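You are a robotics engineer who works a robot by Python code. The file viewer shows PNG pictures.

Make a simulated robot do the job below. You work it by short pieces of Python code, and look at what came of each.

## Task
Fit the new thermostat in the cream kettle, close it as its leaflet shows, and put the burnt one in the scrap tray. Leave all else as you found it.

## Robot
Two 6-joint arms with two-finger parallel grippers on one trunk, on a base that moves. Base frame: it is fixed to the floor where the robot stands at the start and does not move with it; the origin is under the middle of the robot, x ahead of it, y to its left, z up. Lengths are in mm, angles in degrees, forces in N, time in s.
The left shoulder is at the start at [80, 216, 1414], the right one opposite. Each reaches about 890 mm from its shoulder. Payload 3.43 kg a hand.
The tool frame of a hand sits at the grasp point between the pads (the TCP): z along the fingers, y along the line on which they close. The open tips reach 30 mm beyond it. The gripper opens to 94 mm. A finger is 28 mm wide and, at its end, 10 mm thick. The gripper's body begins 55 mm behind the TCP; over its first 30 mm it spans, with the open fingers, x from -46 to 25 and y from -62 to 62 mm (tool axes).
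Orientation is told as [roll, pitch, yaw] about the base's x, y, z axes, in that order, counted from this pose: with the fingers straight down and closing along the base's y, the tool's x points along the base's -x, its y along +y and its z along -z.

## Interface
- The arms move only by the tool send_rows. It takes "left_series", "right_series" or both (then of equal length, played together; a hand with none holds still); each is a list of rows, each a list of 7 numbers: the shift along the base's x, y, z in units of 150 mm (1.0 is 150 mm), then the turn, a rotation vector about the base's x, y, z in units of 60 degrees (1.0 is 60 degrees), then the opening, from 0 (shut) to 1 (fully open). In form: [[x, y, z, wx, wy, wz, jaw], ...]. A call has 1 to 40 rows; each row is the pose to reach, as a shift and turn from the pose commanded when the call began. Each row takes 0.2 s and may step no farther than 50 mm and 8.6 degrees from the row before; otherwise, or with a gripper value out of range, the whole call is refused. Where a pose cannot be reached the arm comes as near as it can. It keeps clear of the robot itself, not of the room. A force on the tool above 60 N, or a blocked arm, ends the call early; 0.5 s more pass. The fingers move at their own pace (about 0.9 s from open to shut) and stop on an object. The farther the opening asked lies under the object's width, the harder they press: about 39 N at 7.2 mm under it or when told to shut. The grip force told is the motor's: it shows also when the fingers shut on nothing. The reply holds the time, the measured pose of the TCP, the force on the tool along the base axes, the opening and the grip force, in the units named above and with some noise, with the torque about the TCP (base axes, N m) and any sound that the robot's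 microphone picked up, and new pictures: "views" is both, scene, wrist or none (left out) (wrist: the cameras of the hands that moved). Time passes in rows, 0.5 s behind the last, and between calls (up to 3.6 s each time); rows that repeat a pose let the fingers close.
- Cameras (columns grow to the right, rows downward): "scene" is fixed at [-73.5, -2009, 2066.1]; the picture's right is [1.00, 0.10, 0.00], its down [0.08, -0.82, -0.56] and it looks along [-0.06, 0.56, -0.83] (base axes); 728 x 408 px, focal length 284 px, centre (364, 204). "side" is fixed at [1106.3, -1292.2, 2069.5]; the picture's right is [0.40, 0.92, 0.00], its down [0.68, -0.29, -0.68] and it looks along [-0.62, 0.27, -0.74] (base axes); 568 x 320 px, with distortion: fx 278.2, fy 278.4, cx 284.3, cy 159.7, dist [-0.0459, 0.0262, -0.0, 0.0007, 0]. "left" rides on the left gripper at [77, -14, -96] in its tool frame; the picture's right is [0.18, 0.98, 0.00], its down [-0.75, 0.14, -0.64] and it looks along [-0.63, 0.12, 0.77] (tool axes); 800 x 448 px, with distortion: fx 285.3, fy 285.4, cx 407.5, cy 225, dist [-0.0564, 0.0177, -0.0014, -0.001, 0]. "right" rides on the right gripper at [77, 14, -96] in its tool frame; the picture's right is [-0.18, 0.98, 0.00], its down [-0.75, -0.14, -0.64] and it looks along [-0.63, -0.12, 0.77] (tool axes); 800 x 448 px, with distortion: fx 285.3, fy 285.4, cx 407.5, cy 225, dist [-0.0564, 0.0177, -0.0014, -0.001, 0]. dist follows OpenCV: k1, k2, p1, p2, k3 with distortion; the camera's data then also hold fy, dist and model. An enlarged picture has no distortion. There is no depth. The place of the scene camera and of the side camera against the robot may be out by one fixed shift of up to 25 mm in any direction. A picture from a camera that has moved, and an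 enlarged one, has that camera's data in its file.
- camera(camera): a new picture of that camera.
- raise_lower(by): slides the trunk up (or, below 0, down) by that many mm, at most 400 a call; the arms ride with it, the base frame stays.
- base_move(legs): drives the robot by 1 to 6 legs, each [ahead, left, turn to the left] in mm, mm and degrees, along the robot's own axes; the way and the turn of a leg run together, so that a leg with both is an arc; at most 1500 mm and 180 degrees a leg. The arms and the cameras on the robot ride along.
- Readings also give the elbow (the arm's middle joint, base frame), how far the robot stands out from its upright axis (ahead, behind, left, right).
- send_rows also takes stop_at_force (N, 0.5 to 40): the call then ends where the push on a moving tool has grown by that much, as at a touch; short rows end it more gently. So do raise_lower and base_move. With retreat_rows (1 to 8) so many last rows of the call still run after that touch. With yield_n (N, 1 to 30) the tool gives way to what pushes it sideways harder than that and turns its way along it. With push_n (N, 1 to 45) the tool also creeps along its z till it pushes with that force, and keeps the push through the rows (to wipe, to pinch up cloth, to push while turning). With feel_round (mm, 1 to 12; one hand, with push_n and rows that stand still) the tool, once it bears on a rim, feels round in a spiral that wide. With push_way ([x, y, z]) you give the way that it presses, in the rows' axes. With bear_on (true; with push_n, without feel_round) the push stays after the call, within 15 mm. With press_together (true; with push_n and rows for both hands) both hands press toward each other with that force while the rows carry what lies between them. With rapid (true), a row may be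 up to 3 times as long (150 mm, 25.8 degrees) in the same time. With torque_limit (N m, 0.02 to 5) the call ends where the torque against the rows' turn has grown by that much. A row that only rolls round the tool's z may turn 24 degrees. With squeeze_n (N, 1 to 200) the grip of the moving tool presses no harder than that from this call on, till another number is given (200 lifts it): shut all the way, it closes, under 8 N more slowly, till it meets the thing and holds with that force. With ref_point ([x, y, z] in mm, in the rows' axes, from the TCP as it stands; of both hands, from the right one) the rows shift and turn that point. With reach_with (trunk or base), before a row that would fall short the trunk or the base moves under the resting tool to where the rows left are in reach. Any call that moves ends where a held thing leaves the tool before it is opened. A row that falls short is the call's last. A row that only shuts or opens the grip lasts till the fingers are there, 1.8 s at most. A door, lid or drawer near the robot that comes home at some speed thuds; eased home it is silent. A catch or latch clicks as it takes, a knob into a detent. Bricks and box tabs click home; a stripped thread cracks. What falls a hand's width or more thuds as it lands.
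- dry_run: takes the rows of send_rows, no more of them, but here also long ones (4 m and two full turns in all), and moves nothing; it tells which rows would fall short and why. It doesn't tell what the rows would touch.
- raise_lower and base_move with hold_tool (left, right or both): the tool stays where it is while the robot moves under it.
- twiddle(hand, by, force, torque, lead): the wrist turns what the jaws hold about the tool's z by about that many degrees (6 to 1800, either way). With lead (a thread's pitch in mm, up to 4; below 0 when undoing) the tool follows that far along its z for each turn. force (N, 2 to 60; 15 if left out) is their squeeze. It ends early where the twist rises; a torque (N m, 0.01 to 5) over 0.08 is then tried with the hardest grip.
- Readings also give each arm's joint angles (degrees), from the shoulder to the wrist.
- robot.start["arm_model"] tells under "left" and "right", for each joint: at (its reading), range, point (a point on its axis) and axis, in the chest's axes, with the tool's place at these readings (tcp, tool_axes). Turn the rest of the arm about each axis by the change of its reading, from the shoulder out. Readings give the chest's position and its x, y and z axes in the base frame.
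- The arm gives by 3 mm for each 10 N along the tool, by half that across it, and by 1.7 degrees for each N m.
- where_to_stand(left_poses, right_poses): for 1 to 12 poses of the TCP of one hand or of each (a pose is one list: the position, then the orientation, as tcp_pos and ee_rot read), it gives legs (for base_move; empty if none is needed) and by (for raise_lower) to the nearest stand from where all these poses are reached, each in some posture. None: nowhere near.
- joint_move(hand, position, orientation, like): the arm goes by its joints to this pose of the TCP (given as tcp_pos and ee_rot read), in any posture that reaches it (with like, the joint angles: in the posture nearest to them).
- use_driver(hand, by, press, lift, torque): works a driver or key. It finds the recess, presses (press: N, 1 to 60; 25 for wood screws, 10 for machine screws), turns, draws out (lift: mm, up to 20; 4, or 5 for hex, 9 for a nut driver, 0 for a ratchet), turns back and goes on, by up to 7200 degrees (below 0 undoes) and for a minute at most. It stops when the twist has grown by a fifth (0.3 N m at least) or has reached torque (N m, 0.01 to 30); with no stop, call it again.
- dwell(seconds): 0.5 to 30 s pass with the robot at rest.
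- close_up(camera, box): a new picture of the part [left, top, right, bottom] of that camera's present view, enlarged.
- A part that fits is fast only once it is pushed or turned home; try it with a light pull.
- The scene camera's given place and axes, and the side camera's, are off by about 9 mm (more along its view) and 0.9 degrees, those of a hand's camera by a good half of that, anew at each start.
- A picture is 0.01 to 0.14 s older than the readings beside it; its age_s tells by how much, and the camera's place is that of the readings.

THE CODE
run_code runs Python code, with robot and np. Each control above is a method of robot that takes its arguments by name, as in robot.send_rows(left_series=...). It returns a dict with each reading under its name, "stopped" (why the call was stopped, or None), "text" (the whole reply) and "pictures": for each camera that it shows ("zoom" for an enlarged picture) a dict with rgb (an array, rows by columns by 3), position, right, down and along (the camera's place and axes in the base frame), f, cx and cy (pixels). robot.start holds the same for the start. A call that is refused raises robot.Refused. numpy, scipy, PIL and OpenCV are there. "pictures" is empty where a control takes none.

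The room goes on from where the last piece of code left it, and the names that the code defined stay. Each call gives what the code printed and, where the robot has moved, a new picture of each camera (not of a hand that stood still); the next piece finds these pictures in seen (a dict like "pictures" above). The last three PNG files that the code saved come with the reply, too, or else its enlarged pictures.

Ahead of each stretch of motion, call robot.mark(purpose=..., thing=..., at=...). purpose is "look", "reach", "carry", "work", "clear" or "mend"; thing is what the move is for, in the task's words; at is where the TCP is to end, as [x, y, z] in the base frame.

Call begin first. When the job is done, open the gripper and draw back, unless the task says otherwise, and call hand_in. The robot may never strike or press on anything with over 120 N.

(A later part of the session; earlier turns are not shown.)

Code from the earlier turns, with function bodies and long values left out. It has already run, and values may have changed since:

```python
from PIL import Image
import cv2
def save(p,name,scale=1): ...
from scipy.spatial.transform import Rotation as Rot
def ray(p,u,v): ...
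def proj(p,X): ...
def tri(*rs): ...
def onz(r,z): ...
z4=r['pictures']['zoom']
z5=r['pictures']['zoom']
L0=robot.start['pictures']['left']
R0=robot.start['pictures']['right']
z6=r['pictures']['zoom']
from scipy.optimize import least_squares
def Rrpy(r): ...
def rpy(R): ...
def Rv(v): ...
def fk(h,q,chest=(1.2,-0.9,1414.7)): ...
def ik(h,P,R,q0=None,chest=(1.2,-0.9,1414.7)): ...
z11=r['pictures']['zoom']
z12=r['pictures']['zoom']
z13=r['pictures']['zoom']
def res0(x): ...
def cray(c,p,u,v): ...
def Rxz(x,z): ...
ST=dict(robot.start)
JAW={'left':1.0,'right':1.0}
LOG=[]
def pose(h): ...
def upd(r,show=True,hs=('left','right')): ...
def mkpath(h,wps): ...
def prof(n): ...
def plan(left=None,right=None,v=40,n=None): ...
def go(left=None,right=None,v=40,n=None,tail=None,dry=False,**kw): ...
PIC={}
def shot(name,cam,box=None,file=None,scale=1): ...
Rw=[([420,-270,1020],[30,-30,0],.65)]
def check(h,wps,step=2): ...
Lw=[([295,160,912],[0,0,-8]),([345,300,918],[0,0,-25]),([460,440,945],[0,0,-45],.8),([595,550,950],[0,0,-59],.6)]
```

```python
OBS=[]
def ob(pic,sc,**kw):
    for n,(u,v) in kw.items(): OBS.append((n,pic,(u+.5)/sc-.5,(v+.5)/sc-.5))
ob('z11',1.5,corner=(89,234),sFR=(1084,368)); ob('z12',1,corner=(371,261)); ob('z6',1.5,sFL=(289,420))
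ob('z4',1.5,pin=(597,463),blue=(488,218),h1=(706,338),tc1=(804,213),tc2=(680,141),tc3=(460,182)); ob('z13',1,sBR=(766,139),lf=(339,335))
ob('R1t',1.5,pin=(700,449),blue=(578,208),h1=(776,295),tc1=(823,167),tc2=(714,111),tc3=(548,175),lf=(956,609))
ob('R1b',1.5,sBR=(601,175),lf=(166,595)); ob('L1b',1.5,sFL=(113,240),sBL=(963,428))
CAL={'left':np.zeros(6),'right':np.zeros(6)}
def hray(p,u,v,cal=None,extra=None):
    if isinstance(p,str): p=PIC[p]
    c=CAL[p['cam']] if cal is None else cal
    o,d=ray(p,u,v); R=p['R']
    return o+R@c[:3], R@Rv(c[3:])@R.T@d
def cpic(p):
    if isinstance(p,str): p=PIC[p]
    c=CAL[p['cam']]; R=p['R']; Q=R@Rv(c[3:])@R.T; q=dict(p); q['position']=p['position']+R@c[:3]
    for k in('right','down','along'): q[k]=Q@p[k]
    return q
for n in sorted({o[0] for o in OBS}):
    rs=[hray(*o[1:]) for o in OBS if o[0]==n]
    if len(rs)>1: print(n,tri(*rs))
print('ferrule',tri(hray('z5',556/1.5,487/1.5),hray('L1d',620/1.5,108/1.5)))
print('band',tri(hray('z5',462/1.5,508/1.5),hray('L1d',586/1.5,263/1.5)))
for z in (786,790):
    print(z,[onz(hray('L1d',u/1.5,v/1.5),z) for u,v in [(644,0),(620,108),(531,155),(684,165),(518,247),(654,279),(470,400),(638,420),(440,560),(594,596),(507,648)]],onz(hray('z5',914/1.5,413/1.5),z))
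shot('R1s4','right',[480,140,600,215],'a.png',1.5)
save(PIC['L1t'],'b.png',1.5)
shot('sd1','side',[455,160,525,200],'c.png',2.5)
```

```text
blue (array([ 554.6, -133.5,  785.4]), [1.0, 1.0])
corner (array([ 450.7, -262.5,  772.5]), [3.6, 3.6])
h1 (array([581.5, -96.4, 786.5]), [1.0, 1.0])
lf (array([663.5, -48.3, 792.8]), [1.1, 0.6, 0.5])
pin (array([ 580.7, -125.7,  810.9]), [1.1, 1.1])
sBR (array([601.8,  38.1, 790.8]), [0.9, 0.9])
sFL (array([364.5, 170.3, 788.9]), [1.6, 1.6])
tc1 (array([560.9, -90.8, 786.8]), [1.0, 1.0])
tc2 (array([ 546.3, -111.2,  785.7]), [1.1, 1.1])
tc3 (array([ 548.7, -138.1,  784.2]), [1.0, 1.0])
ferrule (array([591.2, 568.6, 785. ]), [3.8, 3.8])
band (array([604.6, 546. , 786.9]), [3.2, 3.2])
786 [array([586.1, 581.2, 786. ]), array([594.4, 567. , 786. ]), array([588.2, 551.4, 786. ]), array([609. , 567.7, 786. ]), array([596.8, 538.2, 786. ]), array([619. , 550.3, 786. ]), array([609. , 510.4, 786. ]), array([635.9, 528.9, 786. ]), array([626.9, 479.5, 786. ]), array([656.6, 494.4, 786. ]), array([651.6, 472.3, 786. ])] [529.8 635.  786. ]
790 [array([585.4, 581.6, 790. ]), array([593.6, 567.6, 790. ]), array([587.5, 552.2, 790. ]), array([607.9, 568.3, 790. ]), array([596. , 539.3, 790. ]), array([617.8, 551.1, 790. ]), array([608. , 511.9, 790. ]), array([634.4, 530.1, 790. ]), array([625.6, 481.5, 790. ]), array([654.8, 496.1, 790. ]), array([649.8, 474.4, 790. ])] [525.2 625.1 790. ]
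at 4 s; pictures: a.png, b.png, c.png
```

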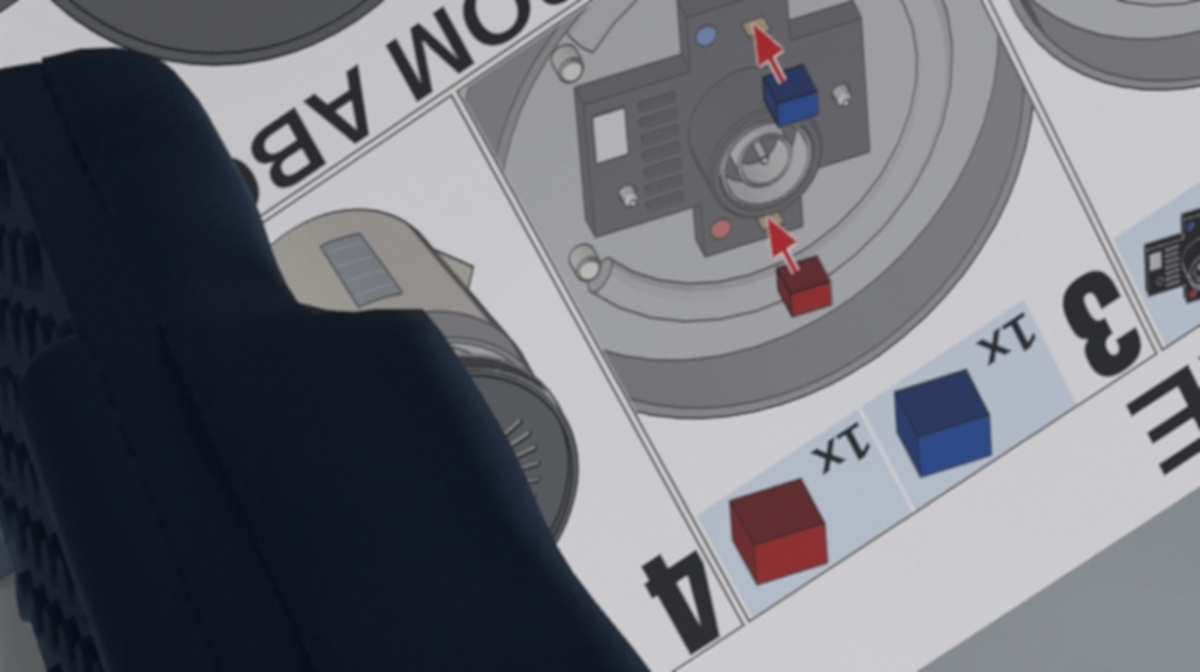

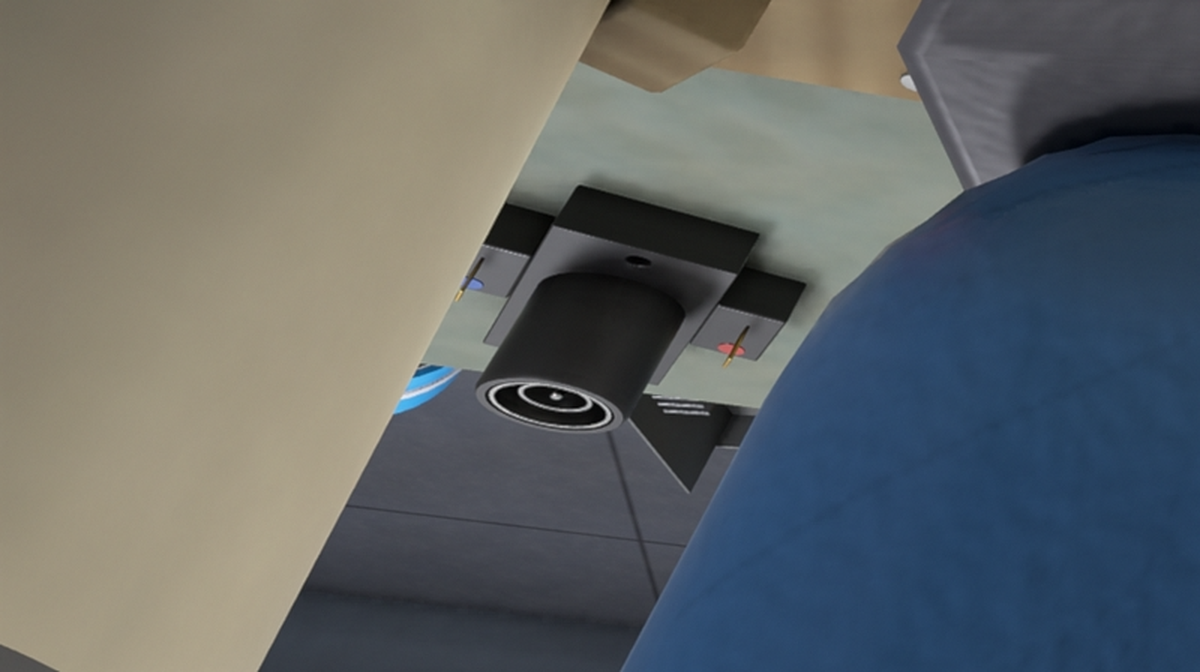

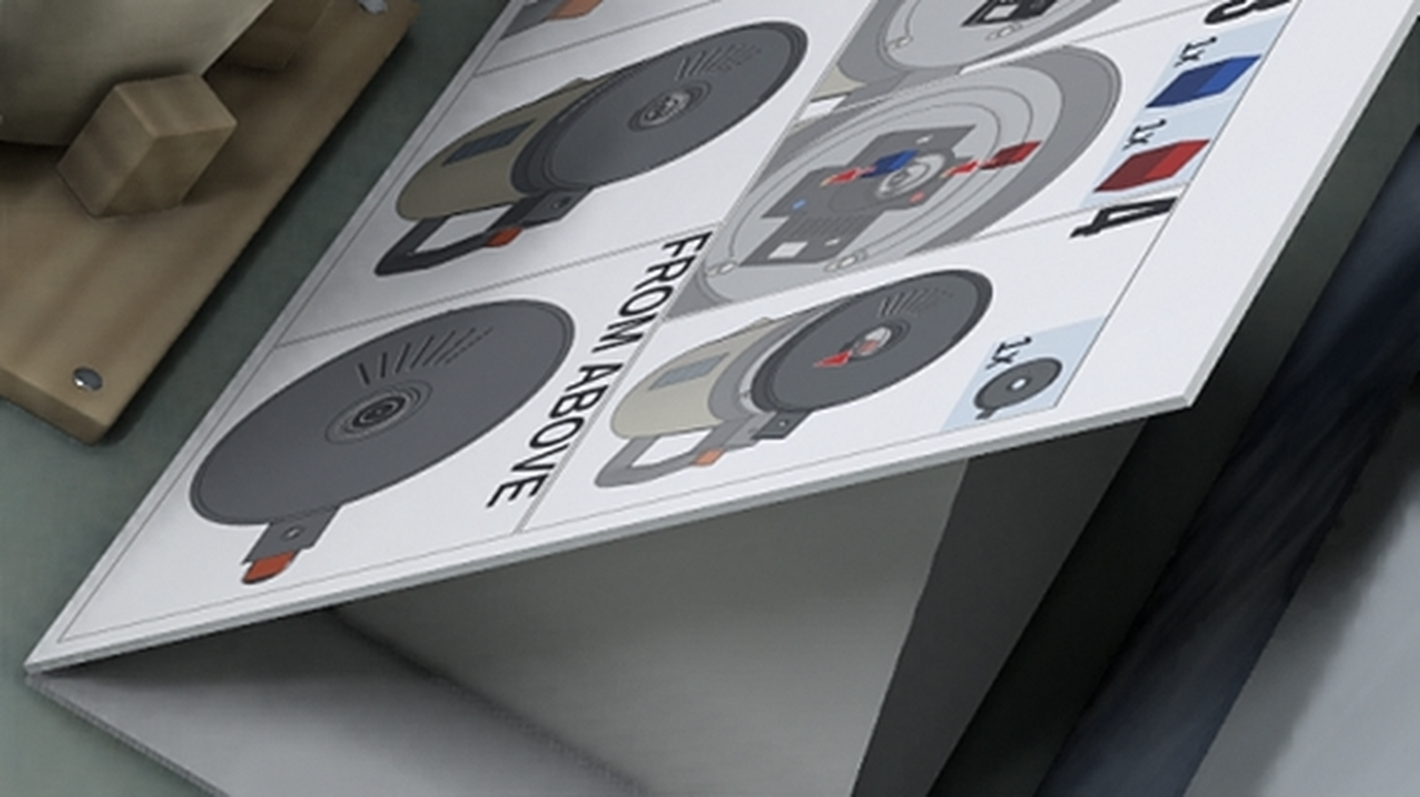

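```python
ob('L1t',1.5,pin=(556,396),h1=(639,261),tc1=(554,226))
def zoomat(name,cam,u,v,k=6):
    w,h=(800,448) if cam in('left','right') else ((728,408) if cam=='scene' else (568,320))
    b=np.array([u-w/2/k,v-h/2/k,u+w/2/k,v+h/2/k])
    b[[0,2]]-=min(b[0],0)+max(b[2]-w,0); b[[1,3]]-=min(b[1],0)+max(b[3]-h,0)
    return shot(name,cam,b)
def mosaic(items,file,cols=4,half=100,sc=2):
    # items: (picname,u,v); tile centre is that pixel
    tiles=[]
    for n,u,v in items:
        im=PIC[n]['rgb']; M=np.float32([[sc,0,half*sc-u*sc],[0,sc,half*sc-v*sc]])
        t=cv2.warpAffine(im,M,(2*half*sc,2*half*sc),flags=cv2.INTER_CUBIC).astype(float)
        t=np.clip((t/max(np.percentile(t,99),1))**0.7*255,0,255).astype(np.uint8); tiles.append(t)
    while len(tiles)%cols: tiles.append(tiles[0]*0)
    Image.fromarray(np.vstack([np.hstack(tiles[i:i+cols]) for i in range(0,len(tiles),cols)])).save(file)
it=[]
for cam,pts in (('left',[(278,291),(359,300),(536,317),(598,323)]),('right',[(212,348),(289,341),(506,321),(604,309)])):
    for i,(u,v) in enumerate(pts): zoomat(f'bs{cam}{i}',cam,u,v); it.append((f'bs{cam}{i}',400,224))
for cam,pts in (('left',[(364,152),(479,171)]),('right',[(341,170),(472,148)])):
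    for i,(u,v) in enumerate(pts): zoomat(f'ft{cam}{i}',cam,u,v); it.append((f'ft{cam}{i}',400,224))
mosaic(it,'a.png')
```

```text
at 4 s; pictures: a.png
```

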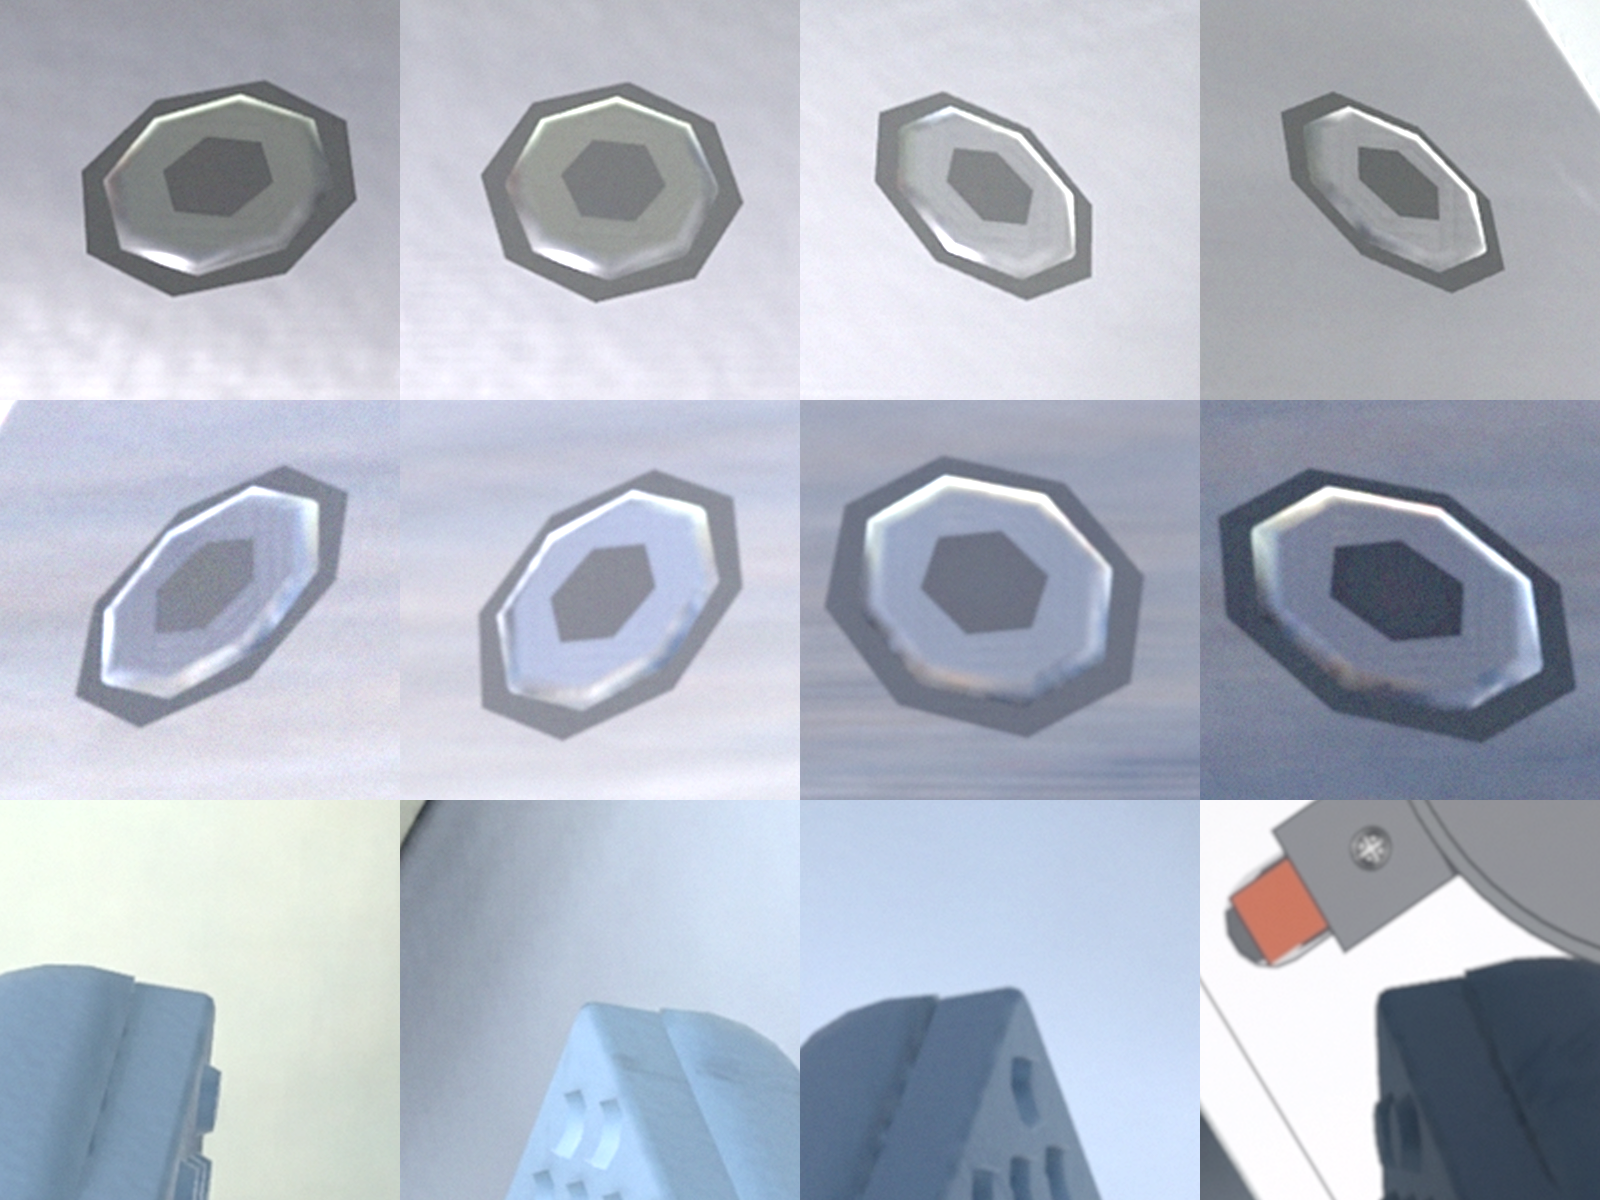

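```python
TOB=[]
def t2(u,v): return 400+(u-200)/2,224+(v-200)/2
for n,f,s,uv in [('bsleft0','o',-1,(218,177)),('bsleft1','i',-1,(213,180)),('bsleft2','i',1,(190,186)),('bsleft3','o',1,(198,183)),('bsright0','o',-1,(204,186)),('bsright1','i',-1,(203,193)),('bsright2','i',1,(184,183)),('bsright3','o',1,(197,191))]: TOB.append((n,f,s,0,*t2(*uv)))
for n,s,w,a,b in [('ftleft0',-1,57.9,(214,194),(135,181)),('ftleft1',1,57.9,(184,201),(260,212)),('ftright0',-1,60,(220,186),(138,199)),('ftright1',1,60,(179,191),(266,177))]:
    TOB.append((n,'t',s,w,*t2(*a))); TOB.append((n,'j',s,w,*t2(*b)))
def tray(p,u,v,cal=None):
    if isinstance(p,str): p=PIC[p]
    o,d=hray(p,u,v,cal); return p['R'].T@(o-p['P']),p['R'].T@d
def onax(r,k,val):
    o,d=r; return o+d*(val-o[k])/d[k]
for n,f,s,w,u,v in TOB: print(n,f,onax(tray(n,u,v),0,25) if f in 'oi' else onax(tray(n,u,v),2,30))
for n in ('L0','L1','R0','R1'): p=PIC[n]; print(p['R'].T@(p['position']-p['P']),100*p['R'].T@p['along'],100*p['R'].T@p['right'])
```

```text
bsleft0 o [ 25.   -33.83 -60.13]
bsleft1 i [ 25.   -16.8  -59.99]
bsleft2 i [ 25.    24.71 -59.73]
bsleft3 o [ 25.    41.77 -59.61]
bsright0 o [ 25.   -39.8  -67.61]
bsright1 i [ 25.   -21.06 -67.64]
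bsright2 i [ 25.    24.19 -67.76]
bsright3 o [ 25.   42.7 -67.8]
ftleft0 t [ 14.77 -25.26  30.  ]
ftleft0 j [ 14.75 -28.44  30.  ]
ftleft1 t [14.88 31.71 30.  ]
ftleft1 j [14.98 35.08 30.  ]
ftright0 t [ 14.28 -30.52  30.  ]
ftright0 j [ 14.34 -34.15  30.  ]
ftright1 t [13.99 33.74 30.  ]
ftright1 j [13.94 37.21 30.  ]
[ 76.17 -15.7  -95.77] [-63.16  12.11  76.58] [18.73 98.23 -0.07]
[ 77.45 -16.04 -96.69] [-63.03  11.67  76.75] [18.39 98.29  0.14]
[ 76.25  13.47 -97.1 ] [-63.08 -12.19  76.64] [-18.84  98.2    0.11]
[ 76.71  14.53 -97.63] [-63.05 -11.79  76.71] [-18.49  98.28  -0.1 ]
at 4 s; pictures: none, as the robot has not moved
```

```python
def mount(cam):
    s=-1 if cam=='left' else 1; a=np.radians(10.68)*s; b=np.radians(40)
    e=np.array([np.cos(a),np.sin(a),0]); al=-e*np.sin(b)+np.array([0,0,np.cos(b)]); ri=np.array([-np.sin(a),np.cos(a),0])
    return e*78+[0,0,-96.4],np.stack([ri,np.cross(al,ri),al],1)
def toolof(p,cam):
    t,M=mount(cam); R=Rot.from_matrix(np.stack([p['right'],p['down'],p['along']],1)@M.T).as_matrix()
    return np.array(p['position'])-R@t,R
def pose(h): return toolof(robot.camera(camera=h)['pictures'][h],h)
def shot(name,cam,box=None,file=None,scale=1):
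    p=(robot.camera(camera=cam)['pictures'][cam] if box is None else robot.close_up(camera=cam,box=[int(round(b)) for b in box])['pictures']['zoom'])
    p=dict(p); p['cam']=cam
    if cam in('left','right'): p['P'],p['R']=toolof(p,cam); p['t']=ST['time']
    PIC[name]=p
    if file: save(p,file,scale)
    return p
for n,p in PIC.items():
    if p['cam'] in CAL: p['P'],p['R']=toolof(p,p['cam'])
for n in ('L0','L1','L1d','R0','R1'): print(n,PIC[n]['P'],rpy(PIC[n]['R']))
SAMEZ=[('sFR','sFL'),('sFL','sBR'),('sBL','sBR'),('h1','tc1'),('blue','tc2'),('tc2','tc3')]
PTS={}
def ba(verbose=True):
    nm=sorted({o[0] for o in OBS}); 
    def init(n):
        rs=[hray(*o[1:]) for o in OBS if o[0]==n]
        ts={(PIC[o[1]]['t'],PIC[o[1]]['cam']) for o in OBS if o[0]==n}
        return tri(*rs)[0] if len(ts)>1 else onz(rs[0],790)
    Z=np.zeros(6)
    pre=[(nm.index(n),PIC[p]['cam']=='right',PIC[p]['P'],PIC[p]['R'],*tray(p,u,v,Z)) for n,p,u,v in OBS]
    pret=[(PIC[p]['cam']=='right','oitj'.index(f),s,w,*tray(p,u,v,Z)) for p,f,s,w,u,v in TOB]
    def res(x,det=False):
        C=x[:12].reshape(2,6); Q=[Rv(c[3:]) for c in C]; F=x[12:24].reshape(4,3); X=x[24:].reshape(-1,3); out=[]
        for i,c,P,R,o,d in pre:
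            w=R.T@(X[i]-P)-o-C[int(c),:3]; e=np.cross(w,Q[int(c)]@d); out.append(e if det else e/(0.05+0.0007*np.linalg.norm(w)))
        for c,k,s,wd,o,d in pret:
            w=np.array([F[k,0],s*(F[k,1]+wd/2),F[k,2]])-o-C[int(c),:3]; e=np.cross(w,Q[int(c)]@d); out.append(e if det else e/(0.04 if k<2 else 0.15))
        if det: return np.linalg.norm(out,axis=1)
        out.append((C/np.array([3,3,3,.4,.4,.4])).ravel()); out.append((F[2]-[14,.5,30])/np.array([1,1,1]))
        out.append([(X[nm.index(a),2]-X[nm.index(b),2])/.15 for a,b in SAMEZ])
        return np.concatenate(out)
    x0=np.r_[CAL['left'],CAL['right'],25,39,-64,25,22,-64,14,.5,30,14,4,30,np.concatenate([init(n) for n in nm])]
    s=least_squares(res,x0,loss='soft_l1'); CAL['left'],CAL['right']=s.x[:6],s.x[6:12]
    sd=np.sqrt(np.diag(np.linalg.pinv(s.jac.T@s.jac)))
    PTS.update(dict(zip(nm,s.x[24:].reshape(-1,3))))
    print('cost',s.cost,CAL,'sd',sd[:12]); print(s.x[12:24].reshape(4,3))
    if verbose:
        for n in nm: print(n,PTS[n])
        print(res(s.x,True))
ba()
print('ferrule',tri(hray('z5',556/1.5,487/1.5),hray('L1d',620/1.5,108/1.5)))
for z in (786,790):
    print(z,[onz(hray('L1d',u/1.5,v/1.5),z) for u,v in [(644,0),(620,108),(531,155),(684,165),(518,247),(654,279),(470,400),(638,420),(440,560),(594,596),(507,648)]],onz(hray('z5',914/1.5,413/1.5),z))
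```

```text
L0 [318.47  34.89 937.  ] [-0.05 -0.01  0.02]
L1 [591.29 548.66 949.92] [ -0.01   0.21 -58.98]
L1d [591.29 548.66 949.92] [ -0.01   0.21 -58.98]
R0 [ 480.69 -298.33  899.86] [-0.06  0.04  0.02]
R1 [ 418.99 -272.24 1020.91] [ 30.13 -29.94  -0.22]
cost 19.259694072088237 {'left': array([ 4.14, -7.48, -7.05, -0.44,  0.09, -0.15]), 'right': array([-0.88, -1.92,  2.8 , -0.02, -0.09, -0.19])} sd [0.91 0.32 0.65 0.07 0.12 0.07 0.9  0.23 0.61 0.06 0.12 0.09]
[[ 25.26  40.15 -64.63]
 [ 25.03  22.13 -64.48]
 [ 14.65   1.18  30.08]
 [ 15.05   4.43  29.31]]
blue [ 552.58 -137.4   787.98]
corner [ 447.4  -266.48  777.32]
h1 [ 579.25 -100.56  788.61]
lf [665.   -48.81 791.24]
pin [ 580.5  -127.69  810.54]
sBL [524.43 231.73 792.24]
sBR [599.49  32.49 792.24]
sFL [360.15 168.55 792.24]
sFR [435.62 -28.99 792.24]
tc1 [559.21 -94.86 788.61]
tc2 [ 544.57 -115.31  787.98]
tc3 [ 545.85 -142.72  787.97]
[2.73 0.   0.23 0.22 0.07 0.04 0.08 0.02 0.06 0.03 0.16 0.19 0.1  0.07 0.09 0.07 0.1  0.06 0.14 0.21 0.26 0.75 0.   0.11 0.15 0.08 0.02 0.01 0.   0.   0.
 0.01 0.01 0.02 0.03 0.03 0.09 0.16 0.03 0.05 0.09 0.13]
ferrule (array([585.9, 569. , 793.4]), [1.7, 1.7])
786 [array([580.5, 581.7, 786. ]), array([589.1, 567.1, 786. ]), array([582.7, 551.1, 786. ]), array([604.1, 567.9, 786. ]), array([591.6, 537.6, 786. ]), array([614.4, 550. , 786. ]), array([604.2, 509.1, 786. ]), array([631.8, 528. , 786. ]), array([622.6, 477.5, 786. ]), array([653.2, 492.7, 786. ]), array([648. , 470.1, 786. ])] [537.  659.1 786. ]
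790 [array([579.7, 582.1, 790. ]), array([588.2, 567.7, 790. ]), array([582. , 551.9, 790. ]), array([603. , 568.5, 790. ]), array([590.7, 538.6, 790. ]), array([613.1, 550.9, 790. ]), array([603.1, 510.6, 790. ]), array([630.3, 529.2, 790. ]), array([621.3, 479.4, 790. ]), array([651.4, 494.4, 790. ]), array([646.2, 472.1, 790. ])] [532.3 648.9 790. ]
at 4 s; pictures: none, as the robot has not moved
```

```python
print(seen['left']['position'] if 'left' in seen else seen.keys(),PIC['L1']['position']); print(LOG[-1]['text'])
DP={}
READ={(h,0):(np.array(robot.start[h+'_tcp_pos']),Rrpy(robot.start[h+'_ee_rot'])) for h in CAL}
def reading(h,t):
    if (h,t) not in READ:
        r=[r for r in LOG if r['time']==t][-1]; READ[(h,t)]=(np.array(r[h+'_tcp_pos']),Rrpy(r[h+'_ee_rot']))
    return READ[(h,t)]
def prior(p):
    P,R=reading(p['cam'],p['t']); return np.r_[P-p['P'],np.degrees(Rot.from_matrix(R@p['R'].T).as_rotvec())]/2
def tray(p,u,v,cal=None):
    if isinstance(p,str): p=PIC[p]
    c=CAL[p['cam']] if cal is None else cal
    o,d=ray(p,u,v); return p['R'].T@(o-p['P'])+c[:3],Rv(c[3:])@p['R'].T@d
def ppose(p):
    if isinstance(p,str): p=PIC[p]
    e=DP.get((p['cam'],p['t'])); e=prior(p) if e is None else e
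    return p['P']+e[:3],Rv(e[3:])@p['R']
def hray(p,u,v):
    o,d=tray(p,u,v); P,R=ppose(p); return P+R@o,R@d
def cpic(p,tool=False):
    if isinstance(p,str): p=PIC[p]
    c=CAL[p['cam']]; P,R=(np.zeros(3),np.eye(3)) if tool else ppose(p); Q=R@Rv(c[3:])@p['R'].T; q=dict(p); q['position']=P+R@(p['R'].T@(p['position']-p['P'])+c[:3])
    for k in('right','down','along'): q[k]=Q@p[k]
    return q
def ba(verbose=True):
    nm=sorted({o[0] for o in OBS}); key=lambda n:(PIC[n]['cam'],PIC[n]['t'])
    ks=sorted({key(o[1]) for o in OBS}); pri=np.array([prior([PIC[o[1]] for o in OBS if key(o[1])==k][0]) for k in ks]); nk=len(ks)
    def init(n):
        rs=[hray(*o[1:]) for o in OBS if o[0]==n]
        return tri(*rs)[0] if len({key(o[1]) for o in OBS if o[0]==n})>1 else PTS.get(n,onz(rs[0],790))
    Z=np.zeros(6)
    I=np.array([nm.index(o[0]) for o in OBS]); K=np.array([ks.index(key(o[1])) for o in OBS]); Cc=np.array([int(PIC[o[1]]['cam']=='right') for o in OBS])
    Ps=np.array([PIC[o[1]]['P'] for o in OBS]); Rs=np.array([PIC[o[1]]['R'] for o in OBS]); OD=np.array([tray(*o[1:],Z) for o in OBS])
    pret=[(PIC[p]['cam']=='right','oitj'.index(f),s,w,*tray(p,u,v,Z)) for p,f,s,w,u,v in TOB]
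    def res(x,det=False):
        C=x[:12].reshape(2,6); Q=Rv(C[:,3:]); F=x[12:24].reshape(4,3); E=x[24:24+6*nk].reshape(-1,6); X=x[24+6*nk:].reshape(-1,3)
        w=np.einsum('nji,nj->ni',Rv(E[:,3:])[K]@Rs,X[I]-Ps-E[K,:3])-OD[:,0]-C[Cc,:3]; e=np.cross(w,np.einsum('nij,nj->ni',Q[Cc],OD[:,1]))
        out=list(e if det else e/(0.05+0.0007*np.linalg.norm(w,axis=1))[:,None])
        for c,k,s,wd,o,d in pret:
            w=np.array([F[k,0],s*(F[k,1]+wd/2),F[k,2]])-o-C[int(c),:3]; e=np.cross(w,Q[int(c)]@d); out.append(e if det else e/(0.04 if k<2 else 0.15))
        if det: return np.linalg.norm(out,axis=1)
        out.append((C/np.array([4,4,4,.4,.4,.4])).ravel()); out.append((F[2]-[14,.8,30])/np.array([.7,1,.7]))
        out.append(((E-pri)/np.array([.7,.7,.7,.08,.08,.08])).ravel())
        out.append([(X[nm.index(a),2]-X[nm.index(b),2])/.15 for a,b in SAMEZ])
        return np.concatenate(out)
    x0=np.r_[CAL['left'],CAL['right'],25,39,-64,25,22,-64,14,.5,30,14,4,30,pri.ravel(),np.concatenate([init(n) for n in nm])]
    s=least_squares(res,x0,loss='soft_l1',f_scale=2,max_nfev=60); CAL['left'],CAL['right']=s.x[:6],s.x[6:12]
    sd=np.sqrt(np.diag(np.linalg.pinv(s.jac.T@s.jac)))
    PTS.update(dict(zip(nm,s.x[24+6*nk:].reshape(-1,3)))); DP.update(dict(zip(ks,s.x[24:24+6*nk].reshape(-1,6))))
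    print('cost',s.cost,CAL,'sd',sd[:12]); print(s.x[12:24].reshape(4,3))
    for k,p in zip(ks,pri): print(k,DP[k],'reading',2*p)
    if verbose:
        for n in nm: print(n,PTS[n])
    print(res(s.x,True))
ba()
print('ferrule',tri(hray('z5',556/1.5,487/1.5),hray('L1d',620/1.5,108/1.5)))
for z in (790,794):
    print(z,[onz(hray('L1d',u/1.5,v/1.5),z) for u,v in [(644,0),(620,108),(531,155),(684,165),(518,247),(654,279),(470,400),(638,420),(440,560),(594,596),(507,648)]],onz(hray('z5',914/1.5,413/1.5),z))
```

```text
[ 539.6  606.6 1046.6] [ 539.6  606.6 1046.6]
time: 4.2
left_tcp_pos: [593.4, 548.8, 949.8]
left_ee_rot: [0.1, 0.1, -58.9]
left_contact_force: [0.1, -0.9, 0.1]
left_torque: [0.02, 0.03, 0.0]
left_width: 57.9
left_grip_force: 0.0
left_joint angles: [33.0, 47.9, 0.0, 40.8, -0.1, -88.6, -91.8]
left_elbow: [329.5, 374.6, 1197.0]
right_tcp_pos: [419.7, -271.9, 1020.1]
right_ee_rot: [30.1, -30.0, -0.3]
right_contact_force: [-0.4, 0.2, 0.0]
right_torque: [0.02, 0.03, 0.0]
right_width: 60.0
right_grip_force: 0.0
right_joint angles: [32.2, -5.6, 0.0, 125.2, 43.0, -106.4, -22.5]
right_elbow: [84.1, -215.5, 1048.5]
left joints allow a turn about the tool's z of: [80.0, -260.0]
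right joints allow a turn about the tool's z of: [190.0, -150.0]
trunk travel left (down, up): [-746.0, 94.0]
robot x, y, heading: [3.0, 0.8, -0.1]
stands out: [646.0, 332.0, 632.0, 436.0]
chest position: [1.0, -0.7, 1414.7]
chest axes: [[1.0, 0.0, 0.0], [0.0, 1.0, -0.0001], [0.0, 0.0001, 1.0]]
cost 6.301728168502422 {'left': array([ 2.63, -6.67, -5.68, -0.3 ,  0.17,  0.05]), 'right': array([-2.45, -2.31,  3.97, -0.07,  0.08, -0.26])} sd [0.92 0.37 1.31 0.07 0.17 0.08 0.89 0.24 1.21 0.06 0.18 0.09]
[[ 24.8   39.31 -63.89]
 [ 24.73  21.6  -63.84]
 [ 14.08   0.81  30.01]
 [ 14.48   4.03  29.26]]
('left', 0) [-0.99  0.41  0.15 -0.02  0.03 -0.09] reading [-0.47  1.01  0.6  -0.05  0.01 -0.12]
('left', 4.2) [ 1.31 -0.05  0.   -0.03 -0.08  0.07] reading [ 2.11  0.14 -0.12 -0.04 -0.15  0.08]
('right', 0) [ 0.41  0.75 -0.07  0.05 -0.05  0.08] reading [-0.29  1.33 -0.66  0.06 -0.04  0.18]
('right', 4.2) [ 0.26  0.3  -0.58 -0.02 -0.01 -0.04] reading [ 0.71  0.34 -0.81 -0.03 -0.06 -0.1 ]
blue [ 552.91 -137.21  787.71]
corner [ 448.35 -265.98  777.24]
h1 [ 579.67 -100.21  788.  ]
lf [664.06 -49.23 791.22]
pin [ 580.94 -127.32  809.89]
sBL [525.78 230.97 791.19]
sBR [599.99  33.13 791.19]
sFL [360.76 168.1  791.19]
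sFR [435.14 -29.23 791.19]
tc1 [559.7  -94.55 788.  ]
tc2 [ 544.91 -115.22  787.7 ]
tc3 [ 546.23 -142.51  787.7 ]
[0.12 0.   0.04 0.04 0.05 0.04 0.05 0.01 0.05 0.05 0.02 0.17 0.07 0.06 0.05 0.05 0.09 0.08 0.13 0.03 0.24 0.11 0.   0.09 0.09 0.13 0.01 0.01 0.01 0.01 0.01
 0.01 0.01 0.01 0.03 0.01 0.03 0.04 0.02 0.03 0.02 0.06]
ferrule (array([588.5, 567.5, 790.2]), [1.6, 1.6])
790 [array([581.6, 581. , 790. ]), array([590. , 566.7, 790. ]), array([583.7, 551. , 790. ]), array([604.7, 567.4, 790. ]), array([592.4, 537.8, 790. ]), array([614.7, 549.9, 790. ]), array([604.7, 509.9, 790. ]), array([631.7, 528.4, 790. ]), array([622.6, 478.9, 790. ]), array([652.6, 493.7, 790. ]), array([647.4, 471.6, 790. ])] [531.4 639.2 790. ]
794 [array([580.9, 581.4, 794. ]), array([589.1, 567.3, 794. ]), array([583. , 551.9, 794. ]), array([603.6, 568. , 794. ]), array([591.5, 538.8, 794. ]), array([613.5, 550.8, 794. ]), array([603.6, 511.3, 794. ]), array([630.2, 529.5, 794. ]), array([621.3, 480.8, 794. ]), array([650.8, 495.4, 794. ]), array([645.7, 473.6, 794. ])] [526.7 629.2 794. ]
at 4 s; pictures: none, as the robot has not moved
```

```python
EST={}
def meas(h):
    P,R=toolof(robot.camera(camera=h)['pictures'][h],h); P2,R2=np.array(ST[h+'_tcp_pos']),Rrpy(ST[h+'_ee_rot'])
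    return (P+P2)/2, Rv(np.degrees(Rot.from_matrix(R2@R.T).as_rotvec())/2)@R
def fuse(h,P=None,R=None,q=0.):
    Pm,Rm=meas(h)
    if P is None: EST[h]=[Pm,Rm,0.36]; return
    var=EST[h][2]+q; k=var/(var+.36)
    EST[h]=[P+k*(Pm-P),Rv(k*np.degrees(Rot.from_matrix(Rm@R.T).as_rotvec()))@R,var*(1-k)]
def pose(h): return EST[h][0].copy(),EST[h][1].copy()
for h in CAL: fuse(h)
def send(a,free=True,**kw):
    r=robot.send_rows(**a,**kw); hs=[k[:-7] for k in a]; upd(r,hs=hs)
    for h in hs:
        row=np.array(a[h+'_series'][-1]); JAW[h]=row[6]; P=EST[h][0]+150*row[:3]; R=Rv(60*row[3:6])@EST[h][1]
        if r['stopped'] or any(k in kw for k in('push_n','yield_n','ref_point')): fuse(h)
        elif free: fuse(h,P,R,.02+(np.linalg.norm(150*row[:3])/200)**2+(np.linalg.norm(60*row[3:6])/60)**2)
        else: EST[h][0],EST[h][1]=P,R
        print('  est',h,EST[h][0],rpy(EST[h][1]),'meas',meas(h)[0])
    return r
def go(left=None,right=None,v=40,n=None,tail=None,dry=False,**kw):
    a=plan(left,right,v,n)
    for k in a:
        for j in (tail or []): a[k].append(a[k][-1][:6]+[a[k][-1][6] if j is None else j])
    if dry: print(len(list(a.values())[0]),robot.dry_run(**a)['text']); return
    return send(a,**kw)
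def trunk(by,**kw):
    r=upd(robot.raise_lower(by=by,**kw))
    for h in CAL: fuse(h)
    return r
def upd(r,show=True,hs=('left','right')):
    ST.update({k:v for k,v in r.items() if k!='pictures'}); LOG.append(r)
    if show:
        print('t',r.get('time'),'stopped',r['stopped'],'chest',r.get('chest position'))
        for h in hs: print(' ',h,r[h+'_tcp_pos'],r[h+'_ee_rot'],'F',r[h+'_contact_force'],'T',r[h+'_torque'],'w',r[h+'_width'],'g',r[h+'_grip_force'],'q',r[h+'_joint angles'])
        for l in r['text'].split('\n'):
            if l.split(':')[0] not in robot.start and 'joints allow' not in l: print('  *',l)
    return r
r=trunk(-122)
shot('L2','left'); shot('L2d','left',[300,0,580,240],'a.png',1.5); shot('R2','right')
```

```text
t 6.3 stopped None chest [-0.7, 0.1, 1292.1]
  left [593.6, 549.1, 828.9] [0.1, 0.1, -58.9] F [0.3, 0.5, 0.1] T [-0.02, 0.04, 0.0] w 57.9 g 0.0 q [32.9, 48.1, 0.0, 40.6, -0.1, -88.6, -91.8]
  right [420.7, -270.6, 899.3] [30.1, -30.0, -0.3] F [-0.6, 0.9, 0.6] T [-0.01, 0.0, -0.05] w 60.0 g 0.1 q [32.1, -5.5, 0.0, 125.2, 43.0, -106.5, -22.4]
at 6 s; pictures: scene, right, left, side, a.png
```

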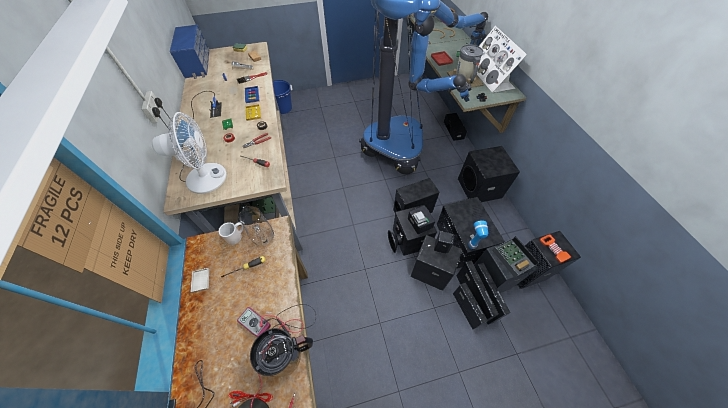

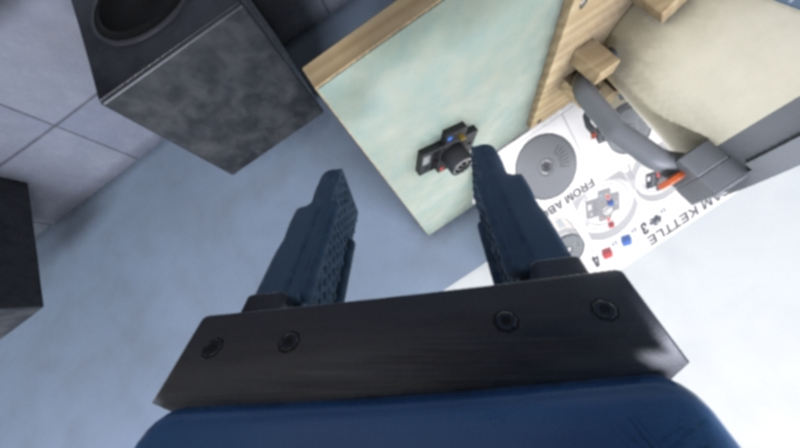

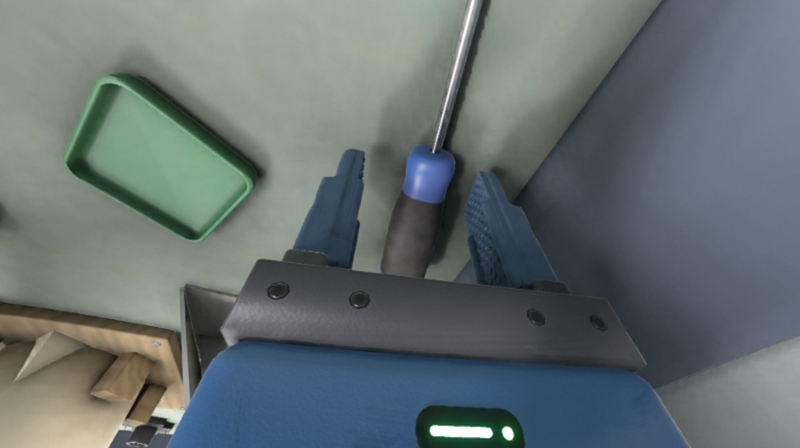

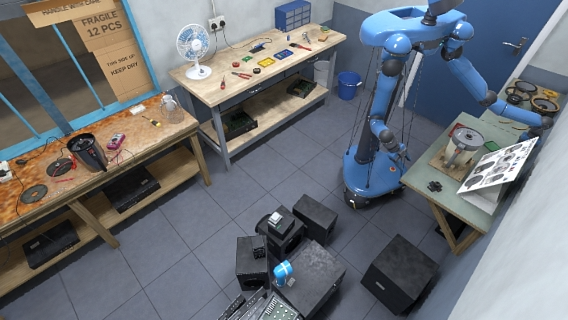

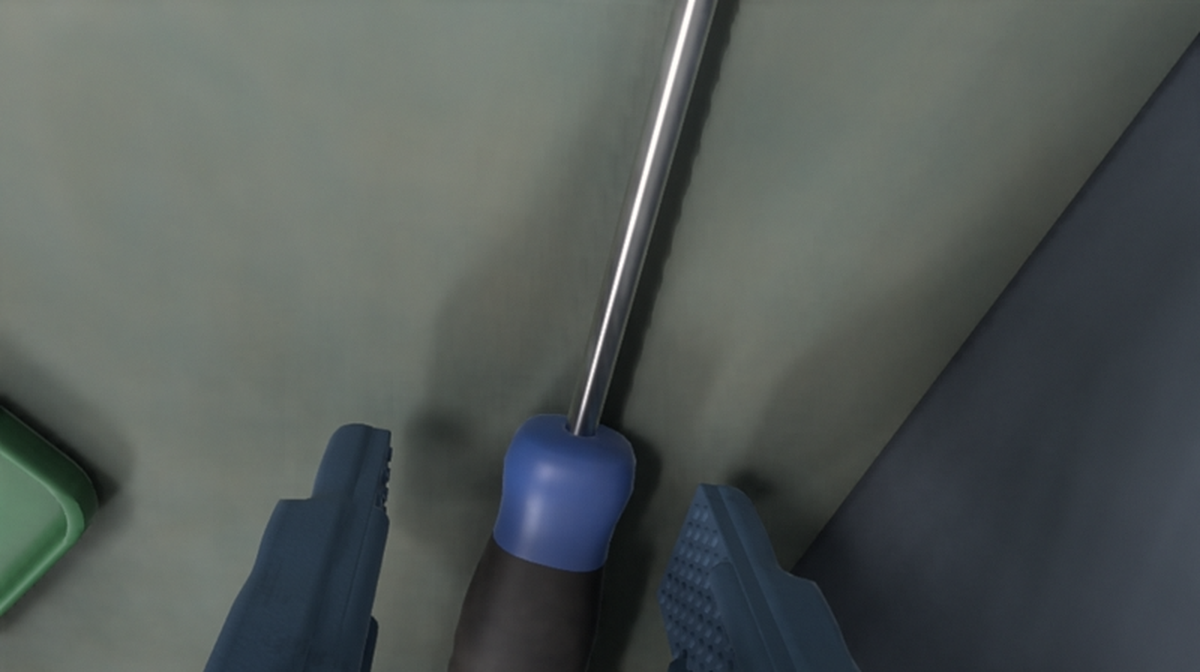

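```python
def zoompt(name,cam,X,k=6):
    p=shot('_tmp',cam); u,v=proj(cpic(p),X)[0]; zoomat(name,cam,u,v,k); return (name,*proj(cpic(name),X)[0])
it=[zoompt('L2sBL','left',PTS['sBL']),zoompt('L2h1','left',PTS['h1']),zoompt('R2blue','right',PTS['blue']),zoompt('R2pin','right',PTS['pin']),zoompt('R2sBR','right',PTS['sBR']),zoompt('R2corner','right',PTS['corner']),zoompt('R2sFR','right',PTS['sFR']),('L2d',583/1.5,430/1.5)]
mosaic(it,'a.png'); print(it)
print('ferrule',tri(hray('L2d',583/1.5,429/1.5),hray('L1d',620/1.5,109/1.5)))
print('neck',tri(hray('L2d',550/1.5,549/1.5),hray('L1d',586/1.5,263/1.5)))
for z in (788,792): print([onz(hray('L2d',u/1.5,v/1.5),z) for u,v in [(697,0),(583,429),(550,549)]])
shot('R2l','right',[540,165,680,275],'b.png',1.5)
```

```text
[('L2sBL', np.float64(398.9838333145874), np.float64(225.18526366072)), ('L2h1', np.float64(392.42274414659687), np.float64(308.00557814700664)), ('R2blue', np.float64(396.1873484394684), np.float64(226.71772908066657)), ('R2pin', np.float64(394.2574901144515), np.float64(226.58420366744502)), ('R2sBR', np.float64(394.5439298759758), np.float64(229.04253155571894)), ('R2corner', np.float64(405.66182816441847), np.float64(229.35087326143025)), ('R2sFR', np.float64(403.0357703423788), np.float64(24.852227969627393)), ('L2d', 388.6666666666667, 286.6666666666667)]
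ferrule (array([590.4, 566.5, 789. ]), [0.1, 0.1])
neck (array([601.8, 545. , 795.6]), [0.2, 0.2])
[array([556.2, 623.4, 788. ]), array([590.8, 566.3, 788. ]), array([605.5, 541.4, 788. ])]
[array([555.6, 622.9, 792. ]), array([589.2, 567.4, 792. ]), array([603.5, 543.2, 792. ])]
at 6 s; pictures: a.png, b.png
```

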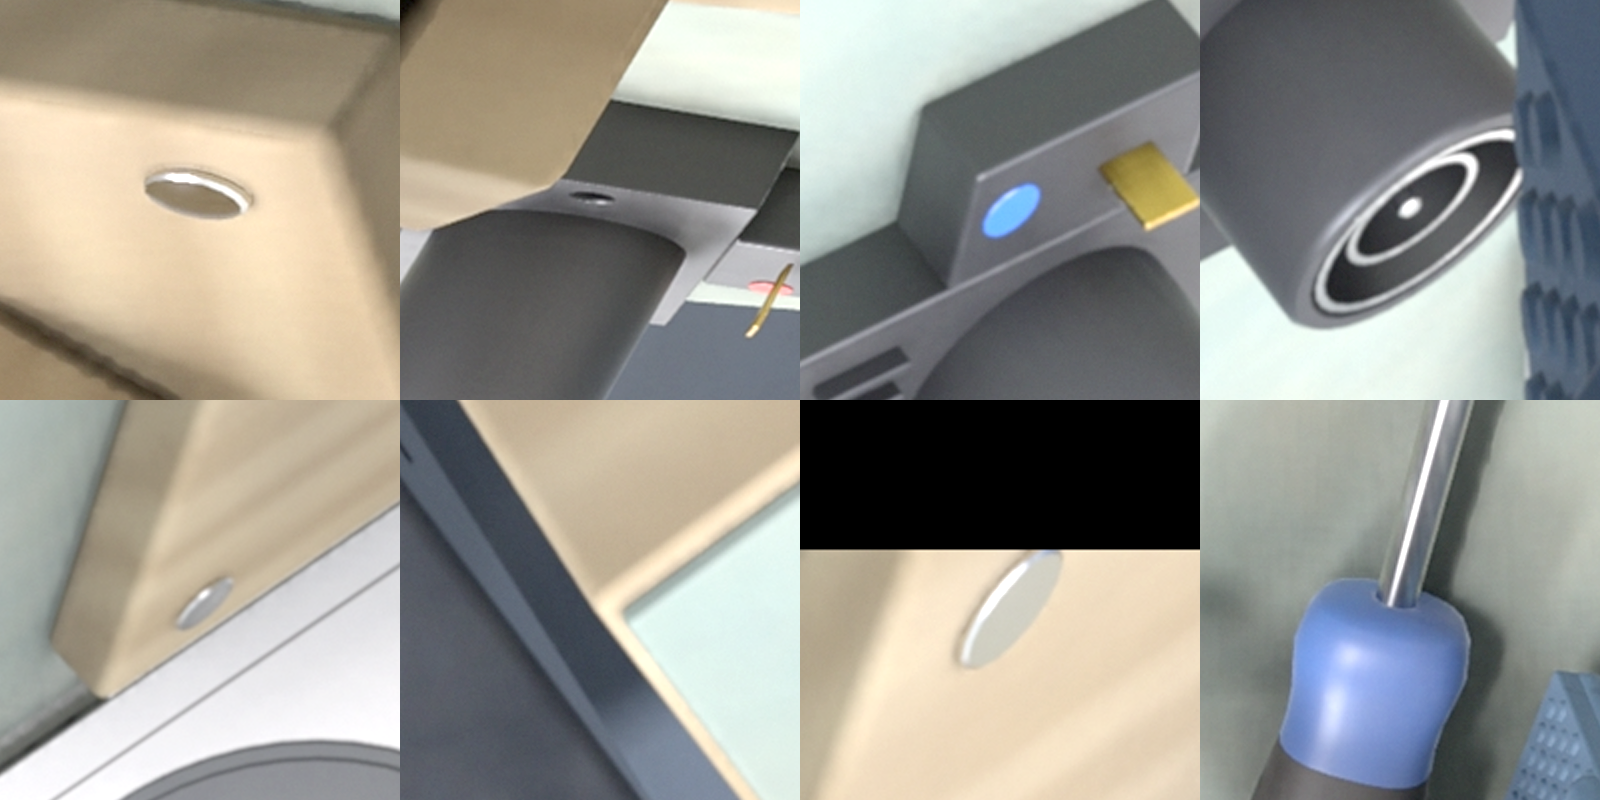

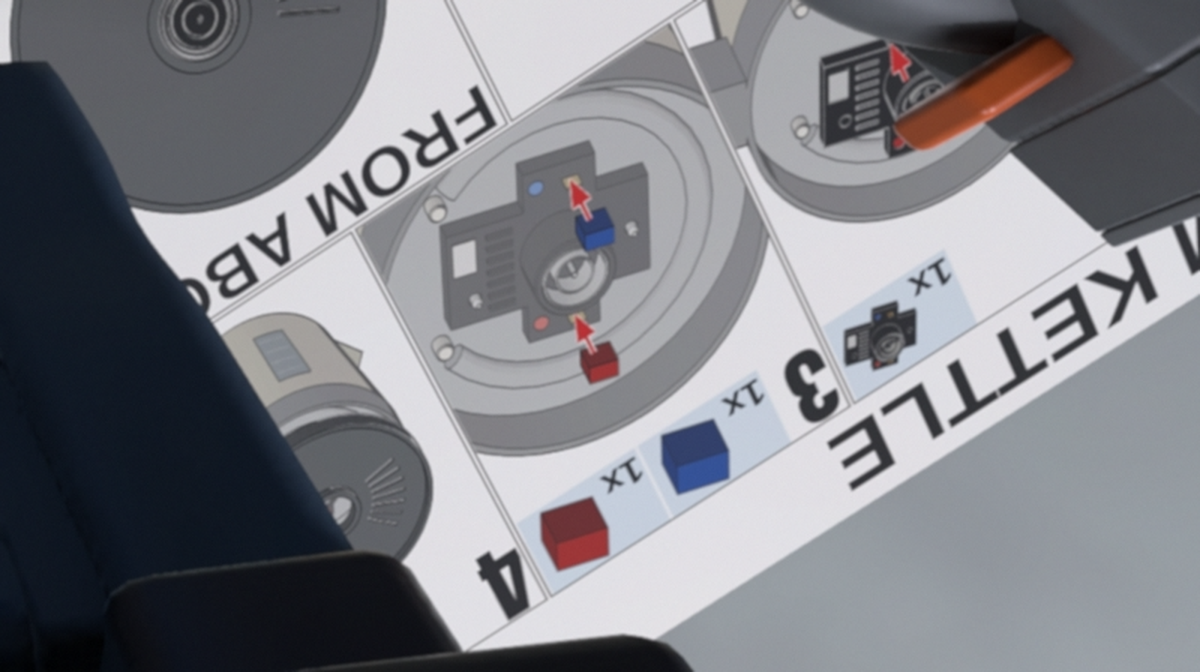

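```python
def obm(it,names,uvs,cols=4):
    for i,(t,n,uv) in enumerate(zip(it,names,uvs)):
        if uv is not None: OBS.append((n,t[0],t[1]+(uv[0]-400*(i%cols)-200)/2,t[2]+(uv[1]-400*(i//cols)-200)/2))
obm(it,['sBL','h1','blue','pin','sBR','corner','sFR'],[(197,199),(592,198),(1012,211),(1410,207),(207,604),(611,607),(1013,610)])
ba(False); print(PTS['corner'])
robot.mark(purpose='reach',thing='screwdriver',at=[601.5,548,810])
r=go(left=[([601.5,548,810],[0,0,-59],.45)],n=4,tail=[0,0],squeeze_n=200)
DRV=pose('left')
```

```text
cost 7.590755120417678 {'left': array([ 3.01, -6.72, -6.13, -0.3 ,  0.13,  0.05]), 'right': array([-2.09, -2.31,  3.54, -0.08,  0.05, -0.28])} sd [0.79 0.33 1.1  0.07 0.12 0.08 0.77 0.22 1.02 0.05 0.12 0.08]
[[ 25.    39.42 -64.27]
 [ 24.94  21.66 -64.22]
 [ 14.14   0.92  29.99]
 [ 14.55   4.14  29.2 ]]
('left', 0) [-1.07  0.56  0.16 -0.01  0.04 -0.09] reading [-0.47  1.01  0.6  -0.05  0.01 -0.12]
('left', 4.2) [ 1.3  -0.17  0.03 -0.04 -0.08  0.04] reading [ 2.11  0.14 -0.12 -0.04 -0.15  0.08]
('left', 6.3) [ 0.42  0.45  0.87 -0.03 -0.08  0.09] reading [ 0.65  0.88  1.58 -0.04 -0.15  0.12]
('right', 0) [ 0.3   0.72  0.06  0.05 -0.05  0.08] reading [-0.29  1.33 -0.66  0.06 -0.04  0.18]
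('right', 4.2) [ 0.37  0.45 -0.38 -0.01 -0.02 -0.02] reading [ 0.71  0.34 -0.81 -0.03 -0.06 -0.1 ]
('right', 6.3) [ 0.46  0.27 -0.73 -0.01 -0.05 -0.11] reading [ 1.03  0.85 -0.55  0.03 -0.13 -0.21]
[0.19 0.07 0.04 0.07 0.03 0.02 0.05 0.04 0.07 0.07 0.07 0.2  0.13 0.04 0.03 0.06 0.13 0.12 0.14 0.07 0.26 0.18 0.07 0.07 0.07 0.19 0.06 0.23 0.08 0.06 0.08
 0.04 0.08 0.01 0.01 0.01 0.   0.   0.01 0.01 0.01 0.03 0.01 0.03 0.03 0.02 0.03 0.02 0.04]
[ 448.05 -265.98  777.64]
t 8.4 stopped None chest [-0.7, -0.0, 1292.1]
  left [601.2, 546.7, 810.0] [0.0, 0.0, -58.8] F [-0.9, -0.6, 0.4] T [-0.02, 0.05, 0.01] w 28.4 g 38.8 q [32.4, 52.4, 0.0, 28.7, -0.1, -81.2, -91.2]
  * left_mean force: [-0.77, -0.37, 1.38]
  * right_mean force: [0.11, -0.03, 0.11]
  est left [601.52 547.34 809.93] [ -0.01   0.05 -58.89] meas [601.53 546.74 809.87]
at 8 s; pictures: scene, left, side
```

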